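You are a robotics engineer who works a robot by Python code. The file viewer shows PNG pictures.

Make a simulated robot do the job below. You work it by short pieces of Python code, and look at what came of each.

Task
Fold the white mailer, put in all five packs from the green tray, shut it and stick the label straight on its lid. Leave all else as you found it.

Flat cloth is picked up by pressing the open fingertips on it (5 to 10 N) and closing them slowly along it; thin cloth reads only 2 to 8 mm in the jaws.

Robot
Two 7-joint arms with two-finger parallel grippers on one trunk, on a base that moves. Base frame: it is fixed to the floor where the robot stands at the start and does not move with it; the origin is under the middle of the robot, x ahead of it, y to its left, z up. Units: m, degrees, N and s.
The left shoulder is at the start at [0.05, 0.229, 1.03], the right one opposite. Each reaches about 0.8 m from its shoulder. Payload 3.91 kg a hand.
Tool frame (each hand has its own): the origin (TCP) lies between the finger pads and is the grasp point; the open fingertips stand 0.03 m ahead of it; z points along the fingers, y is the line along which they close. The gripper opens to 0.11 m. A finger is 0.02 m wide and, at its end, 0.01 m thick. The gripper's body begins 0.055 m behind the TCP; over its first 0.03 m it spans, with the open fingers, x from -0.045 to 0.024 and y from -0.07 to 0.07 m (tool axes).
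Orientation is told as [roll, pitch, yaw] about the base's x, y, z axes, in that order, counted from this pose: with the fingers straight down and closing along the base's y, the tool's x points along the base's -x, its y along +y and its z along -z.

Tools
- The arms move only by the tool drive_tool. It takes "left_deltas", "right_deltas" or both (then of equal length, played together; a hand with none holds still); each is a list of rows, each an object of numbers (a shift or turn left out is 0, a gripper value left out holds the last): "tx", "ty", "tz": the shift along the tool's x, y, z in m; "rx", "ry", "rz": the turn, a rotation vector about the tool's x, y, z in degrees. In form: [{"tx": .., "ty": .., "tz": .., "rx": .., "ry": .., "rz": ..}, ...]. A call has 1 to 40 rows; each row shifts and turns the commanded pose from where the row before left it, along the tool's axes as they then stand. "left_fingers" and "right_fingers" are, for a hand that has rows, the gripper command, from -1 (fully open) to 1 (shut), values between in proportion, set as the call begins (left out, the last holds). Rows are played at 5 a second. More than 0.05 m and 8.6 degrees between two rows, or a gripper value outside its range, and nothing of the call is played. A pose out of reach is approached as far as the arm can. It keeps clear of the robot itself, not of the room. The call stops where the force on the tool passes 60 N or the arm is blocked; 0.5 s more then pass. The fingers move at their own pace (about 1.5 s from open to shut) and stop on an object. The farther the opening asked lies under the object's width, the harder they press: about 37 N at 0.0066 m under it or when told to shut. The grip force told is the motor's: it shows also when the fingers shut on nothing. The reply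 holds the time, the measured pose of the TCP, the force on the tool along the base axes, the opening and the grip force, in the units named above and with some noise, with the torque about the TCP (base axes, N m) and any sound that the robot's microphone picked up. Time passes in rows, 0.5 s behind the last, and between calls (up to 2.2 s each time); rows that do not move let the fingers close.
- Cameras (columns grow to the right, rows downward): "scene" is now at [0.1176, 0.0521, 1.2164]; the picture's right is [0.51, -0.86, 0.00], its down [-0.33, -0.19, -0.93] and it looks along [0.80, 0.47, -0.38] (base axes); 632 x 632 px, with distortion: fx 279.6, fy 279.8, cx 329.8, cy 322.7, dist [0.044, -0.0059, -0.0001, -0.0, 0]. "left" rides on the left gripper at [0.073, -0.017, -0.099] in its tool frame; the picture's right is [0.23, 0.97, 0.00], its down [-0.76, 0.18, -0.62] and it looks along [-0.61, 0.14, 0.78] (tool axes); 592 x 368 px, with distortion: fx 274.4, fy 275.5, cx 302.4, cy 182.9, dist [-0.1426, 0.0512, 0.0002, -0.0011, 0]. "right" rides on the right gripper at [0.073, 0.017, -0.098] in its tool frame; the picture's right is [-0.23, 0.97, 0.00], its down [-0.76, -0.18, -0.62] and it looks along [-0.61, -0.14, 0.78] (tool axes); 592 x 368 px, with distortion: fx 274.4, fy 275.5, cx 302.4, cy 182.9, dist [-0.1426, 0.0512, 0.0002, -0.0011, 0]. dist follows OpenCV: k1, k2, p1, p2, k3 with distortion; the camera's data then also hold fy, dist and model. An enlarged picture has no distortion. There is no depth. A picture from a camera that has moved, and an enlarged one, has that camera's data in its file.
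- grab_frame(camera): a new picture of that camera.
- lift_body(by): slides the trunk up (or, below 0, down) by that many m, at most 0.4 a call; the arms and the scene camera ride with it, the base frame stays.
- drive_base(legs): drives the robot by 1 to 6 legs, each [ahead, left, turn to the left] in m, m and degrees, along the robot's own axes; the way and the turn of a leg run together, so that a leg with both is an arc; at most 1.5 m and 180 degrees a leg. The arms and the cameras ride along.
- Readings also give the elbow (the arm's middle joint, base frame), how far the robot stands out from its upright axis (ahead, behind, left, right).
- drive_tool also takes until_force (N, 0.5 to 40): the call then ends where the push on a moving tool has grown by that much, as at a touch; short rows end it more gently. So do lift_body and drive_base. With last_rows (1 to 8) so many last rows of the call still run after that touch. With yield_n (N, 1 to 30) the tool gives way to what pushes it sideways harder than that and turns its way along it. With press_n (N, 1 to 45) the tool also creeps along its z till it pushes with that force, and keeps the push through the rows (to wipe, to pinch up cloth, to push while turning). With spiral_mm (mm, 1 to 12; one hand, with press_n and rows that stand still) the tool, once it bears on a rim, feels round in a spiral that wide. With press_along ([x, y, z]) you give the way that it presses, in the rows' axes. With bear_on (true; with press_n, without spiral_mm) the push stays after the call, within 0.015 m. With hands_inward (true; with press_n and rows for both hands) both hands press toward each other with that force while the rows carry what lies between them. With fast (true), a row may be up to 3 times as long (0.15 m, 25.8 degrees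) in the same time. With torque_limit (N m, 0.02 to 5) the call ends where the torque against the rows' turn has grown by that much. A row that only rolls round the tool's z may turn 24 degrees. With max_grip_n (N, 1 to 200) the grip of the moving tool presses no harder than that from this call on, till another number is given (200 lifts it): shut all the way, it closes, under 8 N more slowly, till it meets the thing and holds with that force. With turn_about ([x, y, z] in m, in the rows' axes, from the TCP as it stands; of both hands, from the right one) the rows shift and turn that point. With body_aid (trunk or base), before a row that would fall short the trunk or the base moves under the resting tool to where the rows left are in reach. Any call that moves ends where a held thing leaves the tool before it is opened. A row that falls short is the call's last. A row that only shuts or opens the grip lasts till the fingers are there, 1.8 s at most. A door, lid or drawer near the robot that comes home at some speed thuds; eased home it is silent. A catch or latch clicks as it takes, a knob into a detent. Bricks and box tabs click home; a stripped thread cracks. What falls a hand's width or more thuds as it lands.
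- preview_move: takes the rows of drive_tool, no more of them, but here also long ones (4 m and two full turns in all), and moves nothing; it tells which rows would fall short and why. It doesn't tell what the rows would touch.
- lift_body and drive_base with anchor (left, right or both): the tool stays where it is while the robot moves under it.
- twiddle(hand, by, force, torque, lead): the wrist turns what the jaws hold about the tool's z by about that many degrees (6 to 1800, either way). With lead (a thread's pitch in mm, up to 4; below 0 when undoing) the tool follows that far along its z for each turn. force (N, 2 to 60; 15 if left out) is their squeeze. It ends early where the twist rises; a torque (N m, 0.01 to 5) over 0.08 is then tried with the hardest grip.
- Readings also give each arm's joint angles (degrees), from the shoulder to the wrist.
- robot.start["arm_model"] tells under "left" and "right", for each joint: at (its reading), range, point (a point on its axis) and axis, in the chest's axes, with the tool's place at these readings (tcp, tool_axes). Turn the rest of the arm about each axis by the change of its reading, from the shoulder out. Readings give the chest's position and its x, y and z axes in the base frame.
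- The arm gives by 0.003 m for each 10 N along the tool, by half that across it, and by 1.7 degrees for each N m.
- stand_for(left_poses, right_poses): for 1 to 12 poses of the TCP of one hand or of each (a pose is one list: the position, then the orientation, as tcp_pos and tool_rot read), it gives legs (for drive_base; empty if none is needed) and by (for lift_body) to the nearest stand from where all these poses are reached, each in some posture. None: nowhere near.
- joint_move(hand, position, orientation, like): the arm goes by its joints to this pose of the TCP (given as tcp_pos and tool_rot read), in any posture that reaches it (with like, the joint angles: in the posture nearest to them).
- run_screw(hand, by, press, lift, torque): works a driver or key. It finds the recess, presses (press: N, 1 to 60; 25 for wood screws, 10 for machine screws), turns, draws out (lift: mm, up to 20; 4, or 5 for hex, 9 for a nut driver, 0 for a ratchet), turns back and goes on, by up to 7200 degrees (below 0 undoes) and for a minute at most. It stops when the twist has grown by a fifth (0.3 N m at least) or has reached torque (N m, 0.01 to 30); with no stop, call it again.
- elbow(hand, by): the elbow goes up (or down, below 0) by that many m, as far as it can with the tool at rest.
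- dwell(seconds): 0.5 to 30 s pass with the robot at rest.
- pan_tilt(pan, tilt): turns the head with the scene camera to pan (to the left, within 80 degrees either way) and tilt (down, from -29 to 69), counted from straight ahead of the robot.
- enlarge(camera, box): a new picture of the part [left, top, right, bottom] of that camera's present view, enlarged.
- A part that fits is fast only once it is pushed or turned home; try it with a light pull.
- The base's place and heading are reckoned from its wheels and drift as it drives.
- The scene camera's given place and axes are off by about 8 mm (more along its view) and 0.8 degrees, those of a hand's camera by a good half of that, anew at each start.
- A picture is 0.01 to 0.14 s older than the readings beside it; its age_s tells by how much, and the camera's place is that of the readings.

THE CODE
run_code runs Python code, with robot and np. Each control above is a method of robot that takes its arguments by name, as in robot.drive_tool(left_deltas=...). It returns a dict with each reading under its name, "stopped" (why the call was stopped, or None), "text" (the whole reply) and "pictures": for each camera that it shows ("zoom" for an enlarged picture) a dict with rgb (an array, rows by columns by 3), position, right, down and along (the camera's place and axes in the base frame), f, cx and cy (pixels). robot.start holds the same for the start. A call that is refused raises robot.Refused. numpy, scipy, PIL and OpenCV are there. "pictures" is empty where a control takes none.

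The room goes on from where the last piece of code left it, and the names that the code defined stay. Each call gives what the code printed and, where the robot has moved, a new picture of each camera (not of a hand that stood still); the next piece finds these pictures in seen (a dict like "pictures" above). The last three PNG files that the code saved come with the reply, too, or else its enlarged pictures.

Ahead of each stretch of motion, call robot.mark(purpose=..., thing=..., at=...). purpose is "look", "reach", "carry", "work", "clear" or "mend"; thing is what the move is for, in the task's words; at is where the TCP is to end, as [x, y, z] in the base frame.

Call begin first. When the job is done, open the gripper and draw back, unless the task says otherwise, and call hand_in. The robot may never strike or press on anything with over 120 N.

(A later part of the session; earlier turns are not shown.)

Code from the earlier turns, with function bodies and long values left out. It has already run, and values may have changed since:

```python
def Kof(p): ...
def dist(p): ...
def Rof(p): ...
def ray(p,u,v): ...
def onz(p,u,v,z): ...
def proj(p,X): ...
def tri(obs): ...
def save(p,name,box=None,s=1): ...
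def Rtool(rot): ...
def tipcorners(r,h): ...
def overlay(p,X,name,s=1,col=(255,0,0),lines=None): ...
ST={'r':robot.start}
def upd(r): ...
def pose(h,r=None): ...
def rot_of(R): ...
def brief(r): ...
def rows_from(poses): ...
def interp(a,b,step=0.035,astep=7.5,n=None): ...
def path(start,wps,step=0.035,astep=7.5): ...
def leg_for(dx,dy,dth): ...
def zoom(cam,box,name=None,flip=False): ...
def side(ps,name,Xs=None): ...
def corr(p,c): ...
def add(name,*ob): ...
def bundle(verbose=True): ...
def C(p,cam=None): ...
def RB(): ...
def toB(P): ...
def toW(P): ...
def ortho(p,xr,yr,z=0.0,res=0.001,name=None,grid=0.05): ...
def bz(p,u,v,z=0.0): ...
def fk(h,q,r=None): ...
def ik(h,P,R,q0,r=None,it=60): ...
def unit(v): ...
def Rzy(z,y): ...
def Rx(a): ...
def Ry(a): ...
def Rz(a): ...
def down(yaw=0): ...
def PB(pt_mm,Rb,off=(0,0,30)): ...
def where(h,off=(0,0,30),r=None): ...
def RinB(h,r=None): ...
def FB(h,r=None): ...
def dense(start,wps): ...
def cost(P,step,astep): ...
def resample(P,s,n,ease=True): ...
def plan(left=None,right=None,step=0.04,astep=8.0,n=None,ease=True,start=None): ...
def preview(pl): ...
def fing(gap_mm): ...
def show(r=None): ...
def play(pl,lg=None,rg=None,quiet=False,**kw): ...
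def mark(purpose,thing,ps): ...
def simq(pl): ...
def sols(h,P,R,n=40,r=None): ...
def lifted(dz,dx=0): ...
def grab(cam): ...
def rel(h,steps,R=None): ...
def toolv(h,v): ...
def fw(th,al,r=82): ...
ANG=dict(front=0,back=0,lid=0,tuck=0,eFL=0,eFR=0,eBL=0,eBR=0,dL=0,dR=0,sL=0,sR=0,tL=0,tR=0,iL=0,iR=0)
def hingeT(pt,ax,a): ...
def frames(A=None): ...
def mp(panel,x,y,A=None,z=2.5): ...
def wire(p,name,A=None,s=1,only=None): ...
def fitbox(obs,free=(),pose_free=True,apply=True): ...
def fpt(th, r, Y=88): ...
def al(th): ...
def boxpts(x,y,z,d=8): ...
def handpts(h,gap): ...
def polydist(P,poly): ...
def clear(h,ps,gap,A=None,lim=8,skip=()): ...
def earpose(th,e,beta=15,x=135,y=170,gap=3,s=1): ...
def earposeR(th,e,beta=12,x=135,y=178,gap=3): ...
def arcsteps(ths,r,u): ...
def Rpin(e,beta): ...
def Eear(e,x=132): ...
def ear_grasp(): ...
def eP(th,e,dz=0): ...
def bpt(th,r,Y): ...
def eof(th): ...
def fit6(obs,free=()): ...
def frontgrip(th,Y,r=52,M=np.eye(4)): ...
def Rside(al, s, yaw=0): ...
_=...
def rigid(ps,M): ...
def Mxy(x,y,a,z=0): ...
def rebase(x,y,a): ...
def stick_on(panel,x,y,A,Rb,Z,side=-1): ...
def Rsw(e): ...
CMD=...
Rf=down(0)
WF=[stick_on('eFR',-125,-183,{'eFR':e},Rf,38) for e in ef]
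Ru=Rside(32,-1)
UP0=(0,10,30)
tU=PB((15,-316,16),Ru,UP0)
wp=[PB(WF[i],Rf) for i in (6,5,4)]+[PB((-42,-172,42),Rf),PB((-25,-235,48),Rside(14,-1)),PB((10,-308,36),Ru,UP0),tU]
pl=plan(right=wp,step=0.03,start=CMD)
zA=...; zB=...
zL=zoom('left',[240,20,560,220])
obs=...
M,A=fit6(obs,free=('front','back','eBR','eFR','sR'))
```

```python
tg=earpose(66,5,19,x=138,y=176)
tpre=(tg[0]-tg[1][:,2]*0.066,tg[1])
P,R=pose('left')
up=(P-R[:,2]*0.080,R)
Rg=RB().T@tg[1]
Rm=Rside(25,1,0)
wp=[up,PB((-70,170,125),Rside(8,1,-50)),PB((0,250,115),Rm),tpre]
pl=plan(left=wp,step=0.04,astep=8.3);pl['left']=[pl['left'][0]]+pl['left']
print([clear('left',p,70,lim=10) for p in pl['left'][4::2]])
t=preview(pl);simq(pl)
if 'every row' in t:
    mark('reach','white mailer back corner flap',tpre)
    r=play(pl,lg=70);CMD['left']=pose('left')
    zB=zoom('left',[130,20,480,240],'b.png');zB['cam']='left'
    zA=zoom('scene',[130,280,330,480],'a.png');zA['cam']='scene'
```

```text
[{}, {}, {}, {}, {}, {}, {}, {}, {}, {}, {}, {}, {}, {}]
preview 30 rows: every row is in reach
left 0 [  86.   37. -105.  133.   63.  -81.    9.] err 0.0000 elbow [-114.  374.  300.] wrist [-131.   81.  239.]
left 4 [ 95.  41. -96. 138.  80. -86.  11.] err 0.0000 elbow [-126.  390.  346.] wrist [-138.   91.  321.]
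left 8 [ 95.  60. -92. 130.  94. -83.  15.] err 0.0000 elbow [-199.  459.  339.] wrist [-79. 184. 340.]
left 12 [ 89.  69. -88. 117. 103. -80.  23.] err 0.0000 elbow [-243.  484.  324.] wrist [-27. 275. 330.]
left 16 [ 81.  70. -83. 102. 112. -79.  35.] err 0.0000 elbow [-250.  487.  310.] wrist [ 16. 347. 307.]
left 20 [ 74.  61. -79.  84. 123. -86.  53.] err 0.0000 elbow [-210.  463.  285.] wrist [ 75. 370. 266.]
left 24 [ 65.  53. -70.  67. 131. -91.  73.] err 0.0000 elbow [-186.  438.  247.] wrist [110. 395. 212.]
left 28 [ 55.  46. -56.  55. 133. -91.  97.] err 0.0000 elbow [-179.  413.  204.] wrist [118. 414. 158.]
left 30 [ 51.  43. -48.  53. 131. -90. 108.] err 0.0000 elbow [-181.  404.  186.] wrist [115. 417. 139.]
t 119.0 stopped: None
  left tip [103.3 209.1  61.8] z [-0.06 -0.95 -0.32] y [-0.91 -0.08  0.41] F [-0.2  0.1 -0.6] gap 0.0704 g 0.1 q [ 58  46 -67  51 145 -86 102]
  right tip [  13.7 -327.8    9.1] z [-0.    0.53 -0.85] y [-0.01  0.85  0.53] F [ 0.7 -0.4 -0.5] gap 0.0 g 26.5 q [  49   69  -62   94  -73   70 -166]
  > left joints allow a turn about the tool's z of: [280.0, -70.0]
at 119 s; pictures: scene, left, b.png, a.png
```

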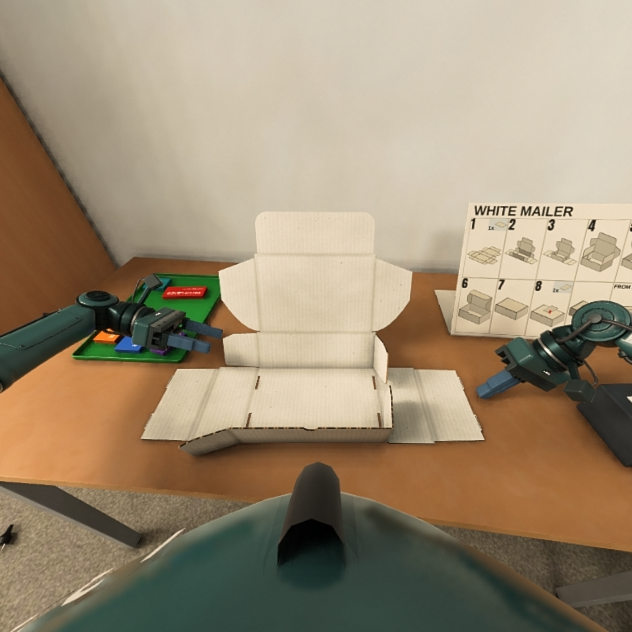

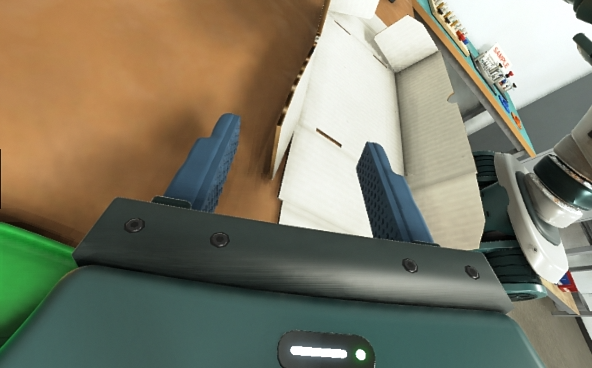

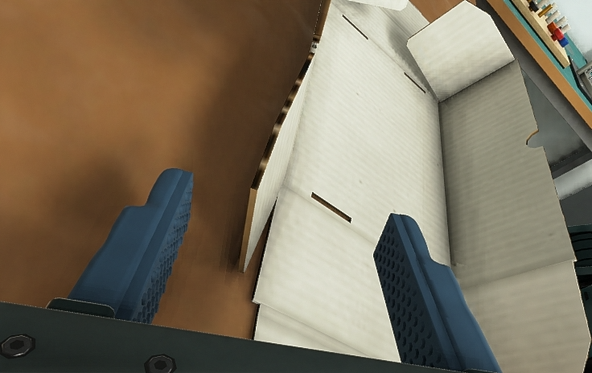

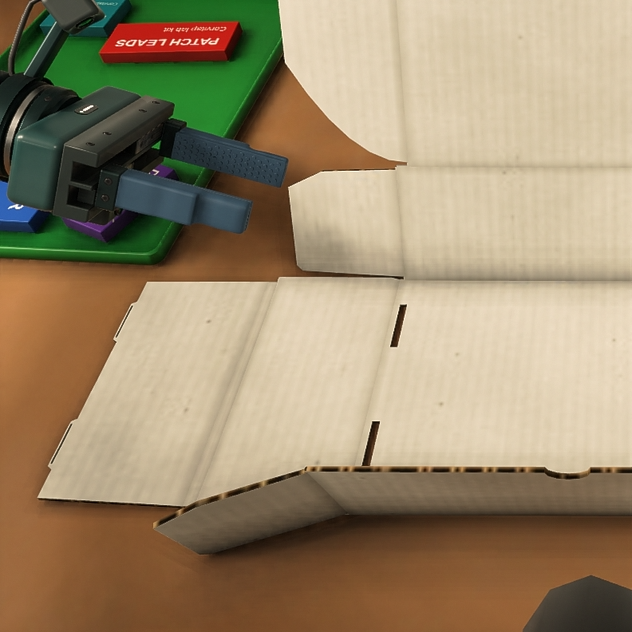

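```python
zC=zoom('scene',[330,320,490,480]);zC['cam']='scene'
fitbox([(zA,403,305,'base',60,121.7),(zA,394,346,'base',27,121.7),(zA,376,422,'base',-27,121.7),(zA,38,497,'iL',-75.5,299),(zA,147,282,'iL',75.5,299),(zA,305,467,'front',-164,125.5),(zA,395,166,'back',163,125.5),(zA,289,188,'eBL',146,202.5),(zA,322,172,'eBL',158.5,177.5),(zA,153,523,'eFL',-146.5,202.5),(zB,312,194,'base',60,121.7),(zB,351,220,'base',27,121.7),(zB,256,189,'eBL',146,202.5),(zB,343,16,'base',60,-121.7),(zB,426,92,'base',-60,-121.7)],free=('front','back','eBL','eFL'))
wire(zC,'a.png')
tg=earpose(ANG['back']+1,3,19,x=138,y=176)
print(clear('left',tg,70,lim=20))
pl=plan(left=[tg],step=0.02);preview(pl)
mark('reach','white mailer back corner flap',tg)
play(pl,quiet=True)
r=upd(robot.drive_tool(left_deltas=[{}],left_fingers=1));show(r)
CMD['left']=tg;TH0=ANG['back']+1
```

```text
shift [-2.31 -1.99  0.15] {'front': 78.8, 'back': 65.4, 'eBL': -7.7, 'eFL': -16.1} res mm [ 1.2 -1.   0.6 -0.5  0.6 -0.1  1.4  1.3  1.7  1.3  0.6  0.1  0.8  1.3
  0.1 -1.4  0.1 -1.1 -0.1 -0.  -0.9  1.7 -1.4  1.5  0.1  2.  -1.8  1.9
 -2.3  3.6]
{'f-/table': 18, 'f-/eBL': 18}
preview 4 rows: every row is in reach
t 121.6 stopped: None
  left tip [ 99.4 148.9  44.8] z [-0.09 -0.94 -0.32] y [-0.91 -0.05  0.4 ] F [-0.6 -0.7  3.8] gap 0.0022 g 37.1 q [ 55  42 -66  58 143 -79 103]
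  right tip [  15.  -326.     9.3] z [-0.    0.53 -0.85] y [-0.    0.85  0.53] F [-0.2  0.1 -0.4] gap 0.0 g 26.8 q [  49   69  -62   94  -73   70 -166]
  > left joints allow a turn about the tool's z of: [280.0, -70.0]
at 122 s; pictures: scene, left, a.png
```

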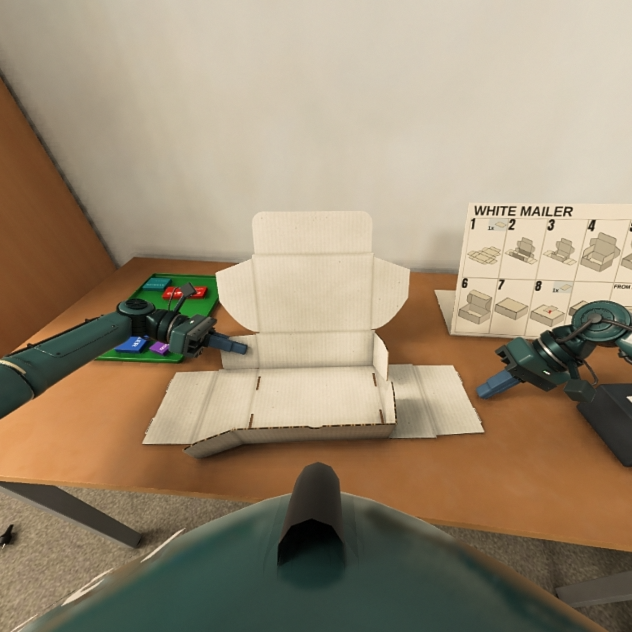

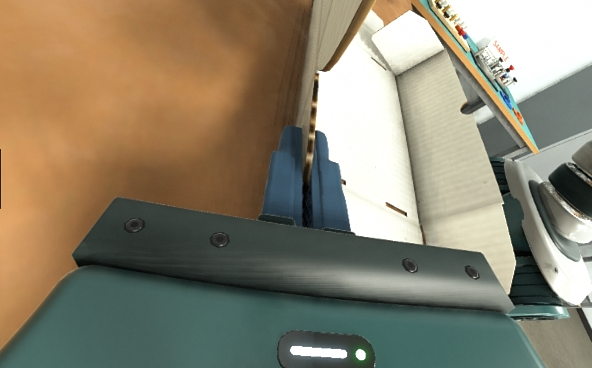

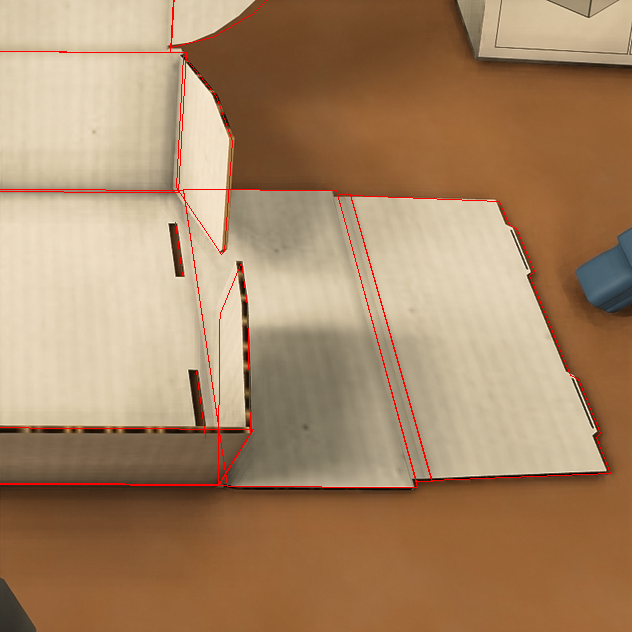

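```python
def autofit(free=(),cam_box=None,n=3,panels=None):
    pass
zA=zoom('scene',[130,330,290,490],'a.png');zA['cam']='scene'
zC=zoom('scene',[330,320,490,480],'b.png');zC['cam']='scene'
```

```text
at 122 s; pictures: a.png, b.png
```

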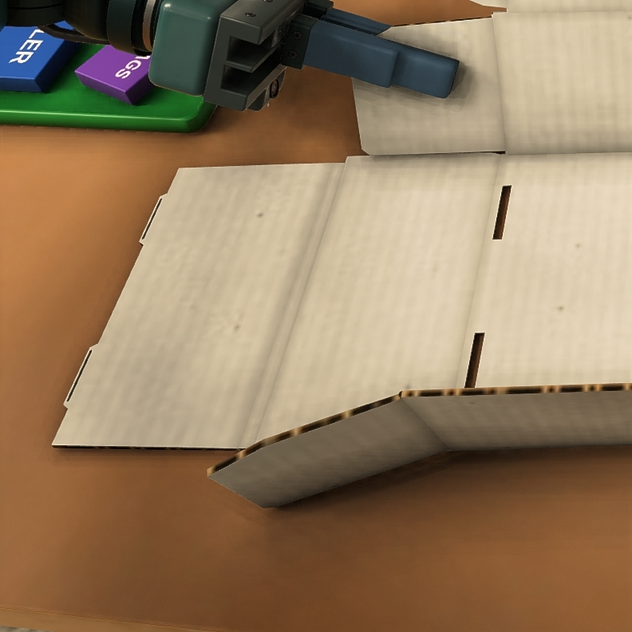

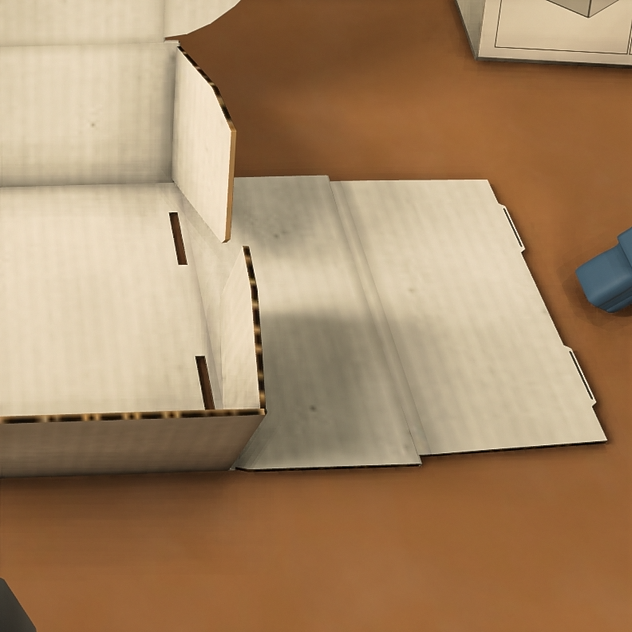

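```python
fitbox([(zA,507,186,'base',60,121.7),(zA,497,239,'base',27,121.7),(zA,480,333,'base',-27,121.7),(zA,52,445,'iL',-75.5,299),(zA,179,168,'iL',75.5,299),(zA,402,391,'front',-164,125.5),(zA,492,13,'back',163,125.5),(zC,173,212,'base',60,-121.7),(zC,183,265,'base',27,-121.7),(zC,200,356,'base',-27,-121.7),(zC,607,439,'iR',-75.5,-299),(zC,488,180,'iR',75.5,-299),(zC,178,41,'back',163,-125.5),(zC,264,409,'front',-164,-125.5)],free=('front','back'))
TH0=ANG['back'];G0=CMD['left']
def Mback(d): return hingeT((82,0,1.5),(0,-1,0),d)
def Mroll(a,lift):
    M=hingeT((0,128,0),(-1,0,0),a);M[2,3]+=lift;return M
def hold(th,roll=0,lift=0): return rigid(G0,Mroll(roll,lift)@Mback(th-TH0))
print((Mroll(4,4)@[0,-299,0,1]).round(1))
wl=[hold(76,1,2),hold(88,4.2,5)]
print(clear('left',wl[-1],3,{'back':88},lim=30,skip=('eBL',)))
pl=plan(left=wl,step=0.01,astep=4,start=CMD);preview(pl)
mark('work','white mailer back wall',wl[-1])
r=play(pl);CMD['left']=wl[-1];print(np.array(r['left_moment'])@RB())
zA=zoom('scene',[330,310,500,480],'a.png');zA['cam']='scene'
zB=zoom('right',[150,0,592,240],'b.png');zB['cam']='right'
```

```text
shift [ 2.9  -2.24  2.28] {'front': 79.1, 'back': 64.0} res mm [-0.4 -1.  -0.3 -1.1 -0.7  0.2  0.1  0.8 -0.1  1.  -1.3 -0.1  0.1 -0.2
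  0.3 -0.6  0.  -1.4  0.3  0.2  0.6  0.9  0.5 -0.2  0.5 -0.   0.5 -0.2]
[   0.  -298.    33.8    1. ]
{'f+/back': 20, 'f+/dL': 29, 'f-/back': 20, 'f-/dL': 29, 'body/iL': 29}
preview 8 rows: every row is in reach
t 123.6 stopped: None
  left tip [ 84.1 151.3  51.1] z [ 0.01 -0.96 -0.28] y [-1.   -0.01 -0.  ] F [ 0.4  0.1 -0.7] gap 0.0022 g 37.7 q [ 45  51 -58  74 143 -67  83]
  right tip [  -0.6 -323.8    9.3] z [ 0.02  0.53 -0.85] y [0.03 0.85 0.53] F [ 0.   0.1 -0.4] gap 0.0 g 26.2 q [  49   69  -62   94  -73   70 -166]
  > left joints allow a turn about the tool's z of: [270.0, -100.0]
[0.2743 0.0747 0.    ]
at 124 s; pictures: scene, left, a.png, b.png
```

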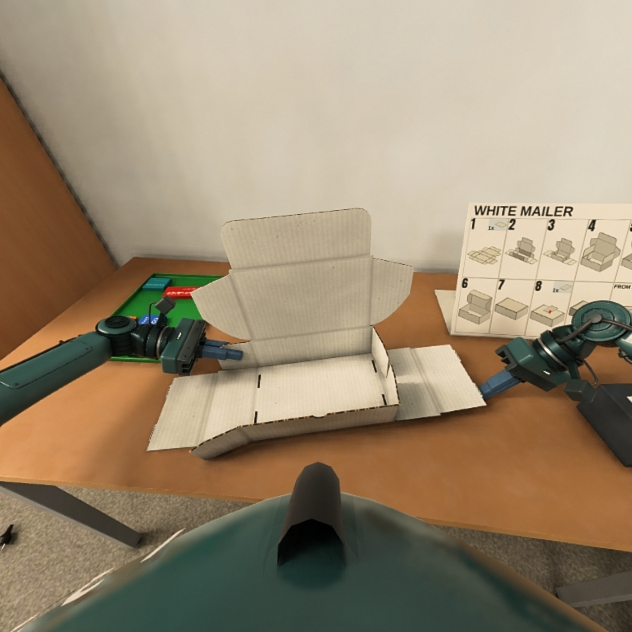

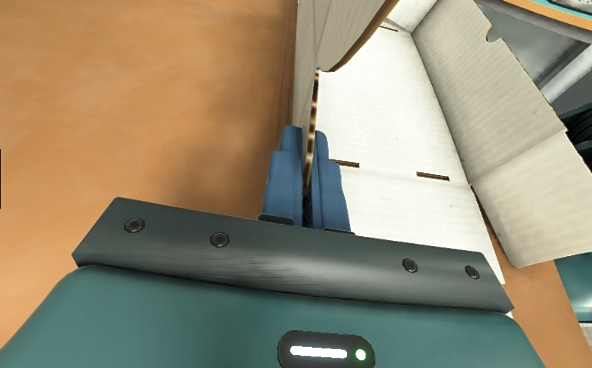

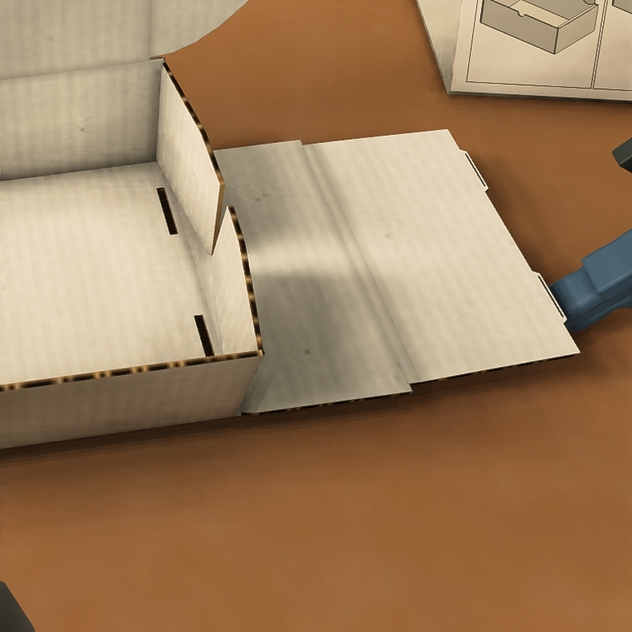

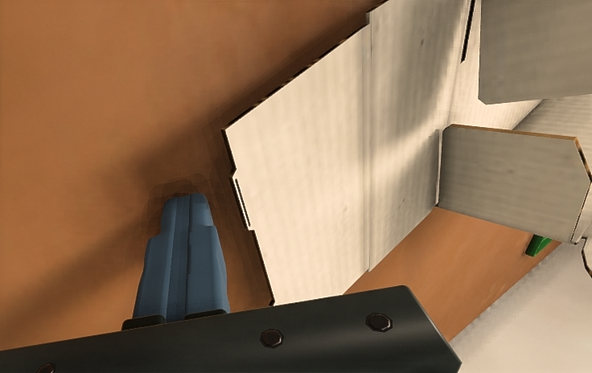

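```python
zL=zoom('left',[280,0,592,280],'a.png');zL['cam']='left'
zS=zoom('scene',[135,300,305,470],'b.png');zS['cam']='scene'
ANG.update(back=88,sR=0)
obs=[(zA,160,188,'base',60,-121.7),(zA,173,234,'base',27,-121.7),(zA,198,316,'base',-27,-121.7),(zA,262,351,'front',-164,-125.5),(zA,162,59,'back',163,-125.5),(zA,220,181,'eBR',146,-202.5),(zA,231,207,'eFR',-146.5,-202.5),(zA,447,129,'iR',75.5,-299),(zA,579,351,'iR',-75.5,-299),(zA,412,390,'sR',-82.5,-212),(zA,300,141,'sR',82.5,-212),
 (zB,224,129,'iR',-75.5,-299),(zB,366,13,'sR',-82.5,-212),(zB,370,270,'sR',82.5,-212),(zB,464,62,'base',-27,-121.7),(zB,577,141,'eBR',146,-202.5)]
M,A=fit6(obs,free=('front','back','eBR','eFR','sR'))
for x in(-75,-20,0,20,75): print((M@np.r_[mp('iR',x,-299,A,z=0),1]).round(1))
print((M@[82,125.5,0,1]).round(1),(M@[-82,125.5,0,1]).round(1))
```

```text
[12.1 -4.8  8.5 -3.7  0.   4.8] {'front': 79.1, 'back': 88.7, 'eBR': 80.3, 'eFR': 82.4, 'sR': -0.3} [-0.3 -0.1  0.1 -0.4  0.1  0.4 -0.  -0.1  0.2  0.3 -0.2 -0.1  0.   0.3
 -0.4  0.2 -0.1  0.7 -0.  -0.1 -0.2 -1.  -0.8  0.5  1.6 -0.2 -0.7  1.3
 -0.7 -1.5 -0.1  0.2]
[ -37.4 -308.5   27.     1. ]
[  17.4 -303.9   26.9    1. ]
[  37.3 -302.2   26.9    1. ]
[  57.2 -300.5   26.9    1. ]
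[ 112.  -295.9   26.8    1. ]
[ 83.3 126.9   0.2   1. ] [-80.2 113.    0.4   1. ]
at 124 s; pictures: a.png, b.png
```

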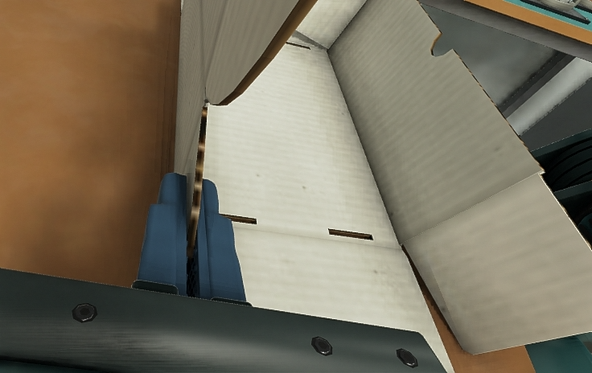

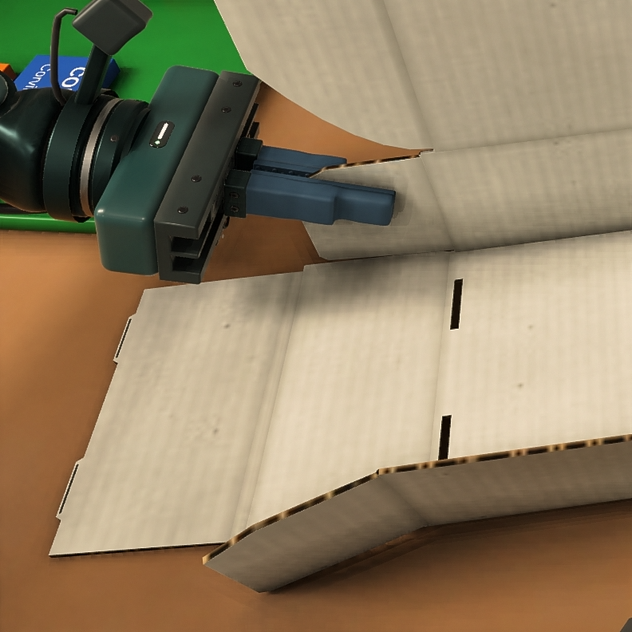

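```python
flatL=hold(88,0,0.5)
ANG.update(A);ANG['sR']=0
rebase(12.1,-4.8,4.8)
def Eside(ph,ps,s,X=12):
    n='R' if s<0 else 'L'
    return mp('i'+n,X,s*299,{'s'+n:ph,'t'+n:ps/2,'i'+n:ps/2},z=0)
def RsideY(al,s,dy): return Rz(s*dy)@Rside(al,s)
s=-1
pre=[PB((-10,-311,16),RsideY(32,s,10),UP0),PB((12,-309,16),RsideY(32,s,10),UP0),PB((12,-294.5,16),RsideY(32,s,10),UP0)]
lift=[]
for ph,ps,al_ in [(8,7,34),(13,12,38),(19,18,42),(25,24,46),(32,29,50)]:
    Rb=RsideY(al_,s,10);lift.append(PB(Eside(ph,ps,s)+Rb[:,2]*12,Rb,UP0))
lift.append(PB((12,-205,96),RsideY(55,s,8)))
p1=plan(right=pre,step=0.018)['right'];p2=plan(right=lift,step=0.014,start={'right':p1[-1]})['right']
pr=p1+p2[1:]
pL=[CMD['left']]*(len(p1)+1)+interp(CMD['left'],flatL,n=5);pL+=[flatL]*(len(pr)-len(pL))
pl={'left':pL,'right':pr}
t=preview(pl);simq({'right':pr})
if 'every row' in t:
    mark('work','white mailer right side wall',pr[-1])
    r=play(pl);CMD={h:P[-1] for h,P in pl.items()}
    zA=zoom('scene',[320,280,500,460],'a.png');zA['cam']='scene'
```

```text
preview 16 rows: every row is in reach
right 0 [  48.   69.  -60.   94.  -73.   70. -166.] err 0.0000 elbow [-343. -492.  251.] wrist [ -54. -433.  196.]
right 4 [  50.   60.  -57.   86.  -78.   73. -161.] err 0.0000 elbow [-304. -473.  228.] wrist [ -10. -418.  197.]
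right 8 [  47.   60.  -50.   88.  -72.   76. -161.] err 0.0000 elbow [-309. -474.  226.] wrist [ -13. -423.  222.]
right 12 [  44.   58.  -42.   92.  -68.   76. -158.] err 0.0000 elbow [-310. -470.  215.] wrist [ -16. -411.  243.]
right 16 [  38.   52.  -35.   93.  -69.   76. -158.] err 0.0000 elbow [-303. -452.  183.] wrist [ -13. -383.  222.]
t 127.3 stopped: None
  left tip [ 83.8 145.7  50.4] z [-0.05 -0.94 -0.34] y [-1.    0.06 -0.01] F [1.  1.5 1.5] gap 0.0022 g 36.7 q [ 46  52 -60  76 140 -64  86]
  right tip [  13.9 -205.    97.8] z [ 0.11  0.81 -0.57] y [0.08 0.57 0.82] F [-0.  -1.5  0.1] gap 0.0 g 26.6 q [  50   58  -53   92  -59   68 -162]
  > left joints allow a turn about the tool's z of: [270.0, -100.0]
  > right joints allow a turn about the tool's z of: [360.0, -10.0]
at 127 s; pictures: scene, right, left, a.png
```

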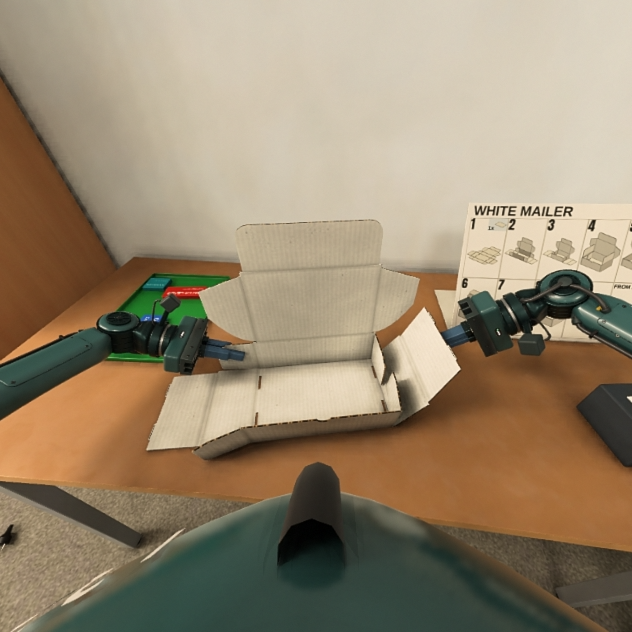

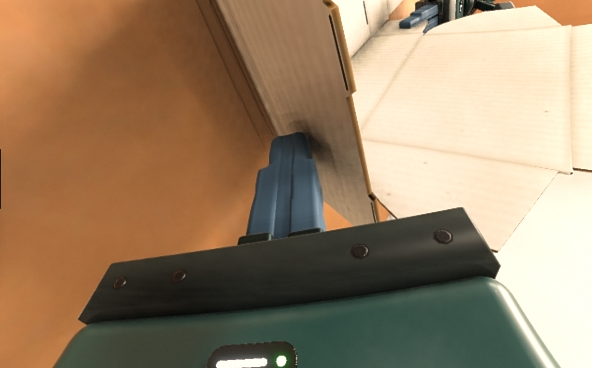

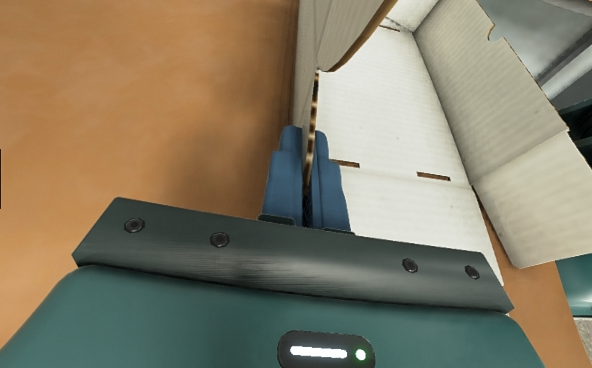

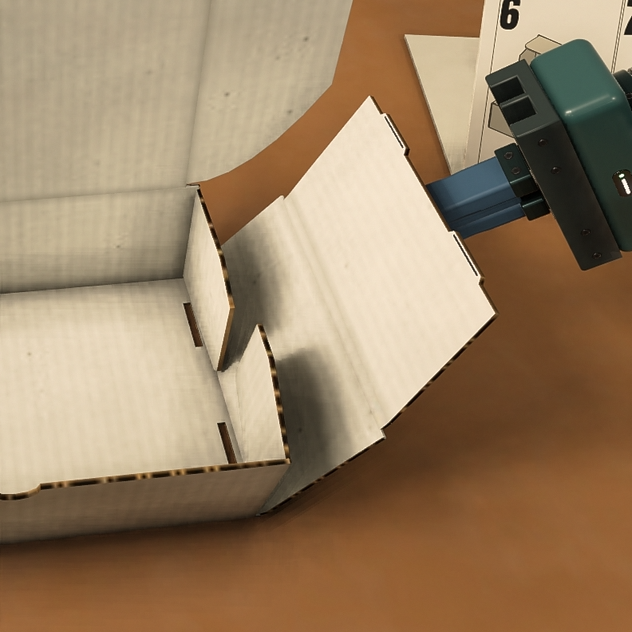

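```python
ANG.update(sR=45,tR=12,iR=12)
obs=[(zA,186,303,'base',60,-121.7),(zA,198,346,'base',27,-121.7),(zA,222,423,'base',-27,-121.7),(zA,288,459,'front',-164,-125.5),(zA,198,185,'back',163,-125.5),(zA,231,304,'eBR',146,-202.5),(zA,260,326,'eFR',-146.5,-202.5),(zA,370,96,'iR',75.5,-299),(zA,494,314,'iR',-75.5,-299),(zA,384,436,'sR',-82.5,-212),(zA,282,196,'sR',82.5,-212),(zA,333,83,'dR',232,-190.5)]
M,A=fit6(obs,free=('front','back','eBR','eFR','sR','iR','lid'))
print((M@np.r_[mp('dR',232,-190.5,A),1]).round(1))
wire(zA,'a.png',A)
```

```text
[-0.9  0.1  1.2  0.7  0.2 -0.6] {'front': 79.0, 'back': 89.1, 'eBR': 88.1, 'eFR': 83.0, 'sR': 52.8, 'iR': 3.9, 'lid': -0.5} [ 0.1 -0.2  0.2 -0.2 -1.   0.6  0.8 -0.1  0.9  0.1 -0.  -0.2  0.  -0.5
 -0.  -0.5  0.2 -0.1 -0.4  0.7  0.5 -0.2 -1.2  0.7]
[  81.5 -193.   150.2    1. ]
at 127 s; pictures: a.png
```

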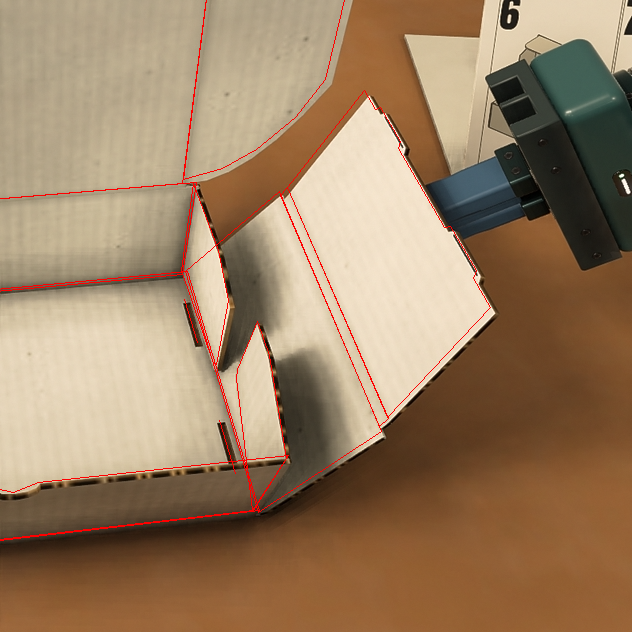

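```python
rebase(-0.9,0.1,-0.6);ANG.update(back=89,eBR=88)
G=60;LW=(0,-G/2,30)
wp=[PB((12,-185,95),RsideY(55,s,8)),PB((12,-150,91),RsideY(54,s,5)),PB((12,-131.5,62),RsideY(52,s,2),LW)]
pl=plan(right=wp,step=0.010,start=CMD)
t=preview(pl)
if 'every row' in t:
    mark('work','white mailer right side wall',wp[-1])
    r=play(pl,rg=G);CMD['right']=wp[-1];print(where('right',LW))
    zA=zoom('scene',[310,270,490,450],'a.png');zA['cam']='scene'
    zoom('left',[300,0,480,110],'b.png')
```

```text
preview 11 rows: every row is in reach
t 129.8 stopped: None
  left tip [ 84.7 148.3  49.6] z [-0.05 -0.94 -0.34] y [-1.    0.05 -0.01] F [ 0.5  4.4 -0.3] gap 0.0022 g 37.2 q [ 48  52 -62  77 141 -64  86]
  right tip [  15.8 -114.    86.5] z [ 0.03  0.79 -0.62] y [0.02 0.62 0.79] F [-0.7 -2.9  1.7] gap 0.0603 g 0.0 q [  55   48  -60   96  -68   65 -152]
  > right joints allow a turn about the tool's z of: [360.0, -20.0]
[  15.1581 -132.5146   62.8809]
at 130 s; pictures: scene, right, a.png, b.png
```

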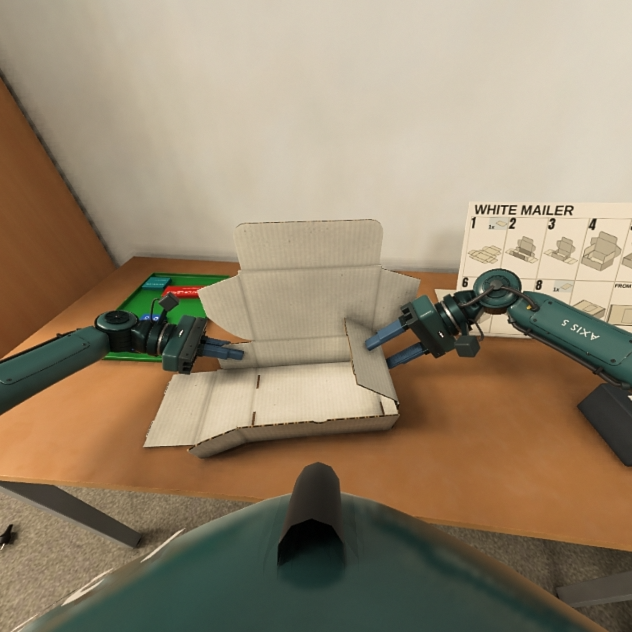

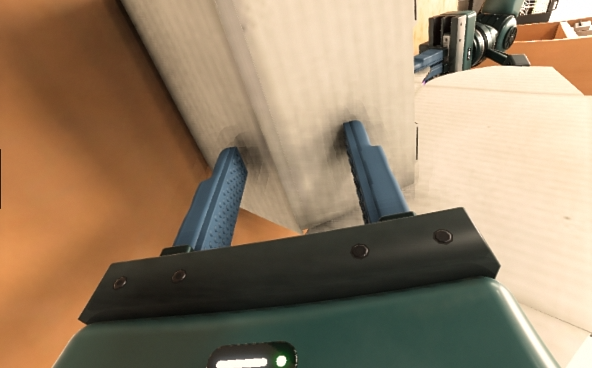

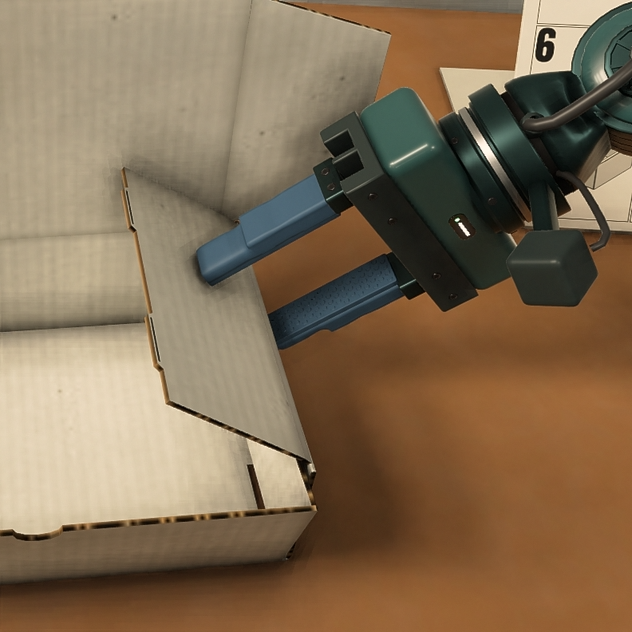

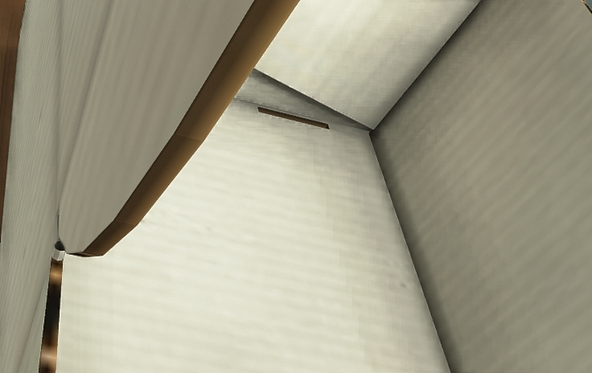

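```python
zS=zoom('scene',[135,300,305,470],'b.png');zS['cam']='scene'
zF=zoom('scene',[355,370,425,440],'c.png');zF['cam']='scene'
ANG.update(sR=88,tR=25,iR=25,eFR=89,eBR=90)
wire(zA,'a.png')
```

```text
at 130 s; pictures: b.png, c.png, a.png
```

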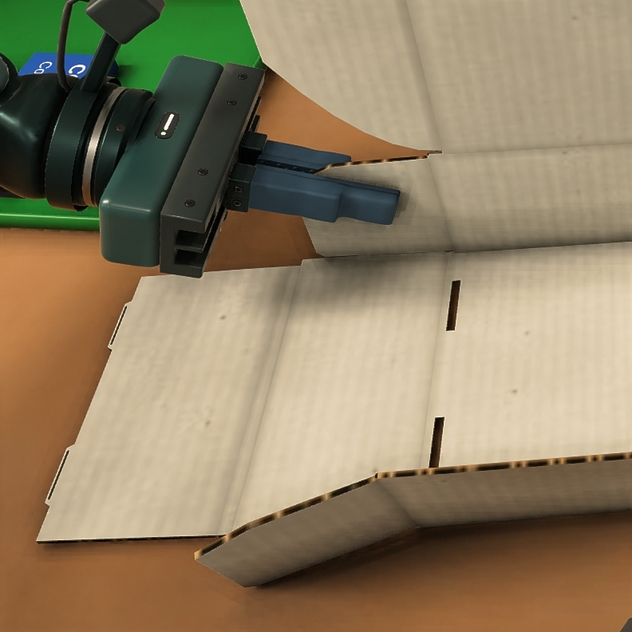

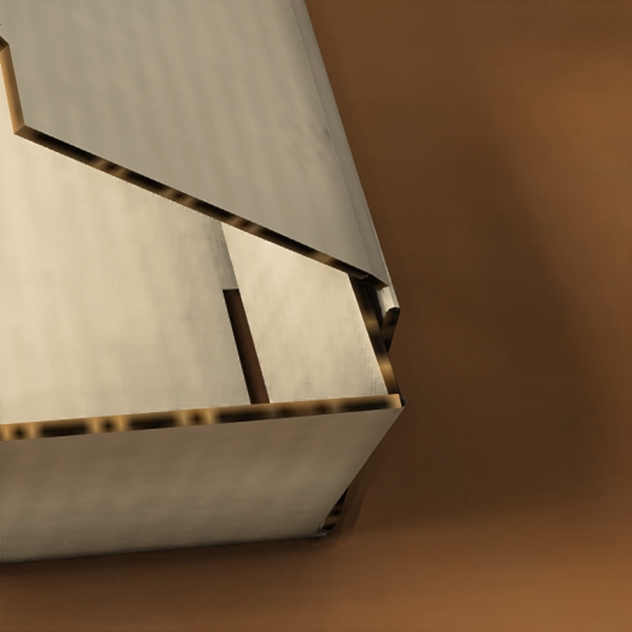

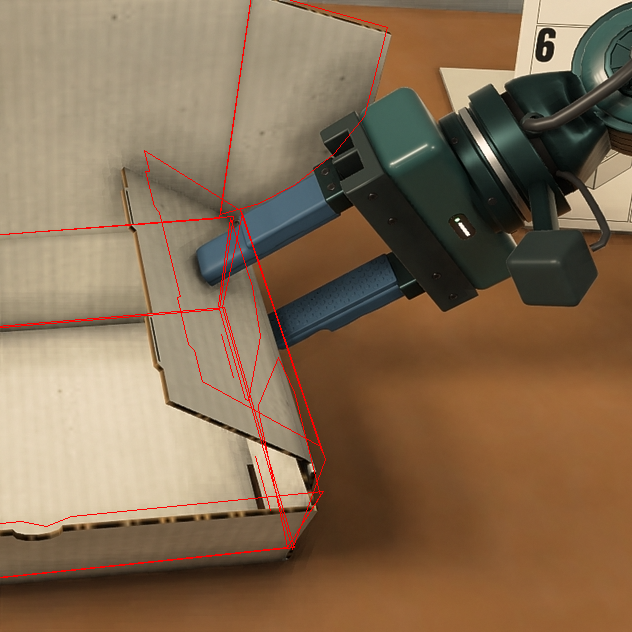

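```python
obs=[(zS,456,281,'base',60,121.7),(zS,450,330,'base',27,121.7),(zS,439,417,'base',-27,121.7),(zS,37,540,'iL',-75.5,299),(zS,140,277,'iL',75.5,299),(zS,377,475,'front',-164,125.5),(zF,230,290,'base',-27,-121.7),(zF,401,400,'front',-164,-125.5),(zF,395,309,'sR',-82.5,-212),(zA,166,402,'iR',-75.5,-299),(zA,123,169,'iR',75.5,-299),(zA,390,33,'dR',289,-190.5)]
fitbox(obs,free=('front','sR','tR','iR','lid'))
p=where('right',LW);print(p, mp('sR',p[0],-(128.5+61),z=0))
uw=-p[1]
XS=12
wp=[PB((XS,-(uw-1.0),62),Rside(a,s),LW) for a in (44,33,22,11)]+[PB((XS,-(uw-1),60),Rside(2,s),LW),PB((XS,-(uw-1),50),Rside(0,s),LW)]
print([clear('right',w,G,lim=15,skip=('sR','tR','iR','eFR','eBR')) for w in wp])
pl=plan(right=wp,step=0.012,astep=5,start=CMD)
t=preview(pl)
```

```text
shift [-2.32  3.04 -1.28] {'front': 77.6, 'sR': 89.8, 'tR': 54.3, 'iR': -0.4, 'lid': 0.4} res mm [-0.1 -1.1 -0.2 -1.1 -0.3  0.3  0.2  0.9  1.4  0.9 -1.4 -0.1  0.9  0.2
  0.1 -0.1 -0.3 -0.4  0.4  0.6 -0.1 -0.2 -0.7  0.4]
[  20.4953 -135.1352   62.8809] [  20.4953 -130.2476   62.4934]
[{}, {}, {}, {}, {}, {}]
preview 12 rows: every row is in reach
at 130 s; pictures: scene
```

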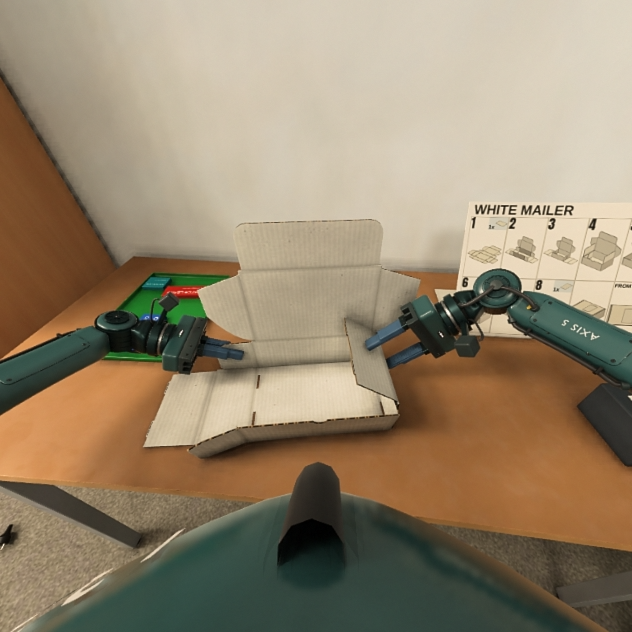

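```python
XS=18
wp=[PB((XS,-133.5,62),Rside(a,s),LW) for a in (44,33,22,11)]+[PB((XS,-133,59),Rside(2,s),LW),PB((XS,-133,46),Rside(0,s),LW)]
pl=plan(right=wp,step=0.012,astep=5,start=CMD)
if 'every row' in preview(pl):
    mark('work','white mailer right side wall',wp[-1])
    r=play(pl);CMD['right']=wp[-1];print(where('right',LW))
    zA=zoom('scene',[320,330,440,450],'a.png');zA['cam']='scene'
    zB=zoom('right',[100,0,450,220],'b.png');zB['cam']='right'
```

```text
preview 13 rows: every row is in reach
t 133.0 stopped: None
  left tip [ 81.4 145.5  49.3] z [-0.02 -0.94 -0.34] y [-1.    0.03 -0.01] F [ 2.9  1.8 -1. ] gap 0.0022 g 36.9 q [ 47  52 -62  77 141 -63  86]
  right tip [  22.5 -102.1   58.3] z [ 0.01  0.02 -1.  ] y [-0.    1.    0.02] F [-1.4 -3.6 24.3] gap 0.0605 g 0.3 q [  78   27  -83   96 -101   92 -117]
  > right joints allow a turn about the tool's z of: [300.0, -50.0]
[  22.557  -132.0951   57.7319]
at 133 s; pictures: scene, right, a.png, b.png
```

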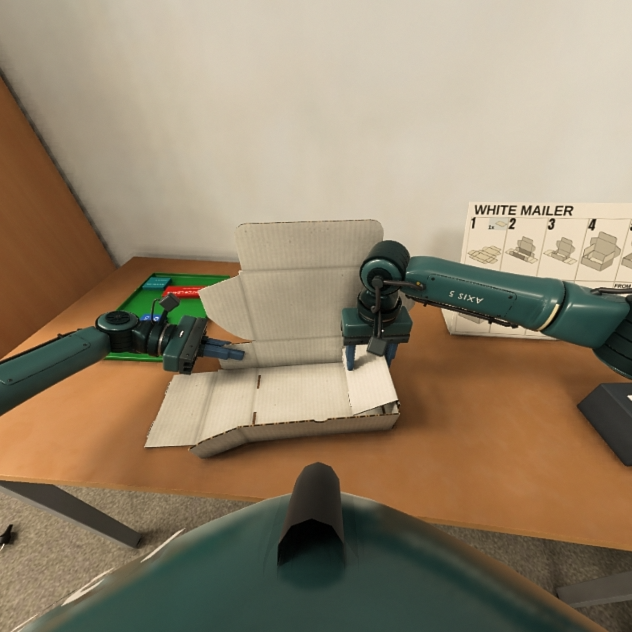

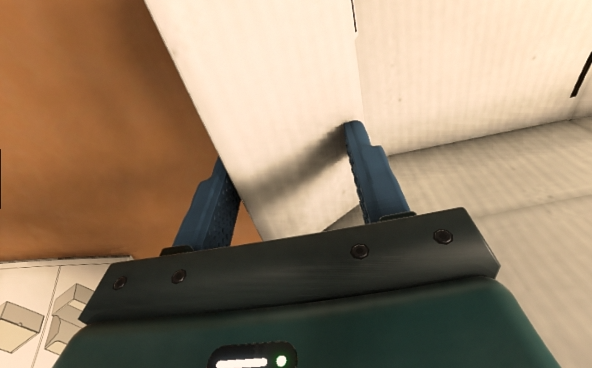

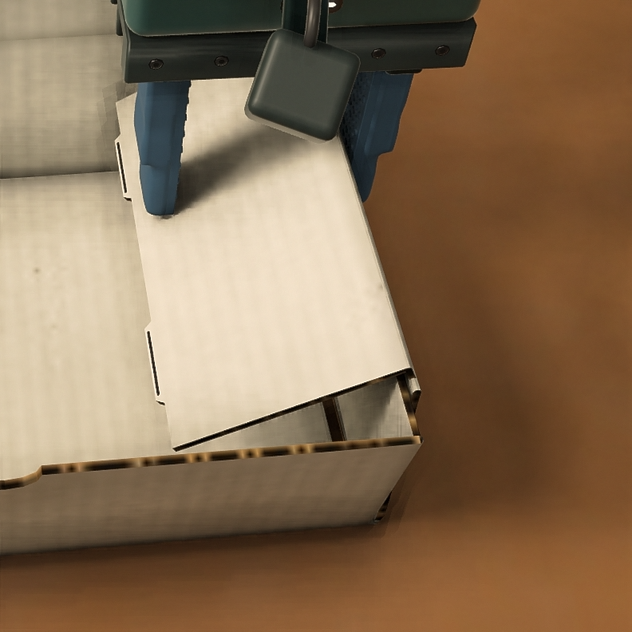

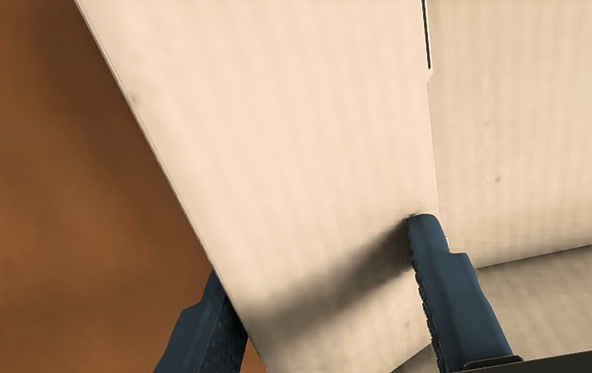

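```python
zL=zoom('left',[320,0,440,75],'a.png');zL['cam']='left'
zF=zoom('scene',[345,375,410,440],'b.png');zF['cam']='scene'
zB2=zoom('right',[280,140,420,230],'c.png');zB2['cam']='right'
print(np.array(ST['r']['right_moment'])@RB(),np.array(ST['r']['left_moment'])@RB())
```

```text
[0.3944 0.1134 0.07  ] [-0.1698  0.0191  0.11  ]
at 133 s; pictures: a.png, b.png, c.png
```

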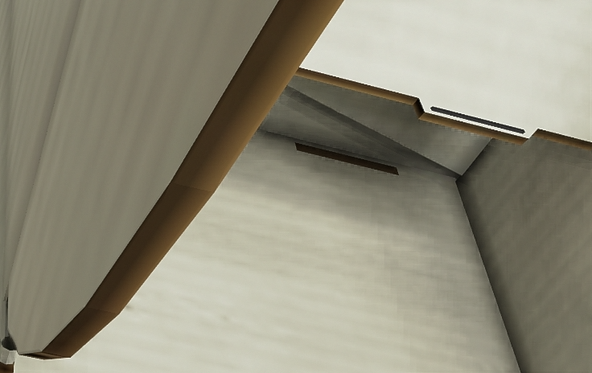

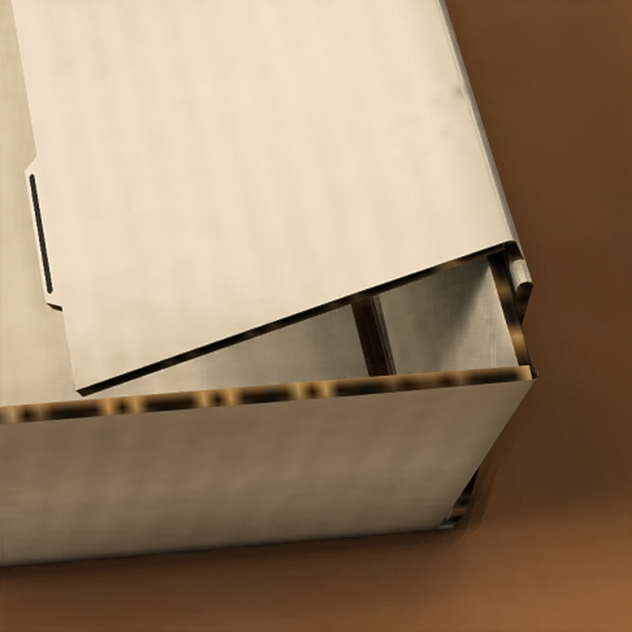

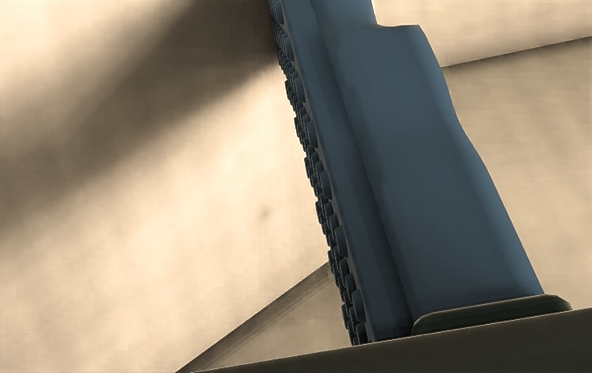

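```python
zS=zoom('scene',[135,300,305,470]);zS['cam']='scene'
ANG.update(tR=60,iR=55)
obs=[(zS,456,281,'base',60,121.7),(zS,439,417,'base',-27,121.7),(zS,37,540,'iL',-75.5,299),(zS,377,475,'front',-164,125.5),(zF,533,371,'front',-164,-125.5),(zF,521,287,'sR',-82.5,-212),(zF,82,394,'iR',-75.5,-299),(zF,507,248,'iR',-79,-219),(zL,296,147,'base',-27,-121.7),(zL,397,171,'base',-60,-121.7),(zL,531,139,'iR',-59,-299),(zL,414,104,'iR',-28,-299),(zA,117,104,'iR',75.5,-299)]
fitbox(obs,free=('front','sR','tR','iR'),apply=False)
x=_ if False else None
A=dict(tR=60,iR=55)
wire(zL,'a.png',A);wire(zF,'b.png',A);wire(zS,'c.png',A)
```

```text
shift [-0.29 -0.76  0.16] {'front': 78.0, 'sR': 90.3, 'tR': 31.3, 'iR': 89.9} res mm [ 0.8 -0.9  0.8  0.4  1.3  1.4 -0.  -0.6  0.1  0.6  0.  -1.4 -0.2 -0.8
  0.1 -0.6  0.2  2.7 -0.5  2.8  0.3  0.2  0.9  1.5  0.9 -0.7]
at 133 s; pictures: a.png, b.png, c.png
```

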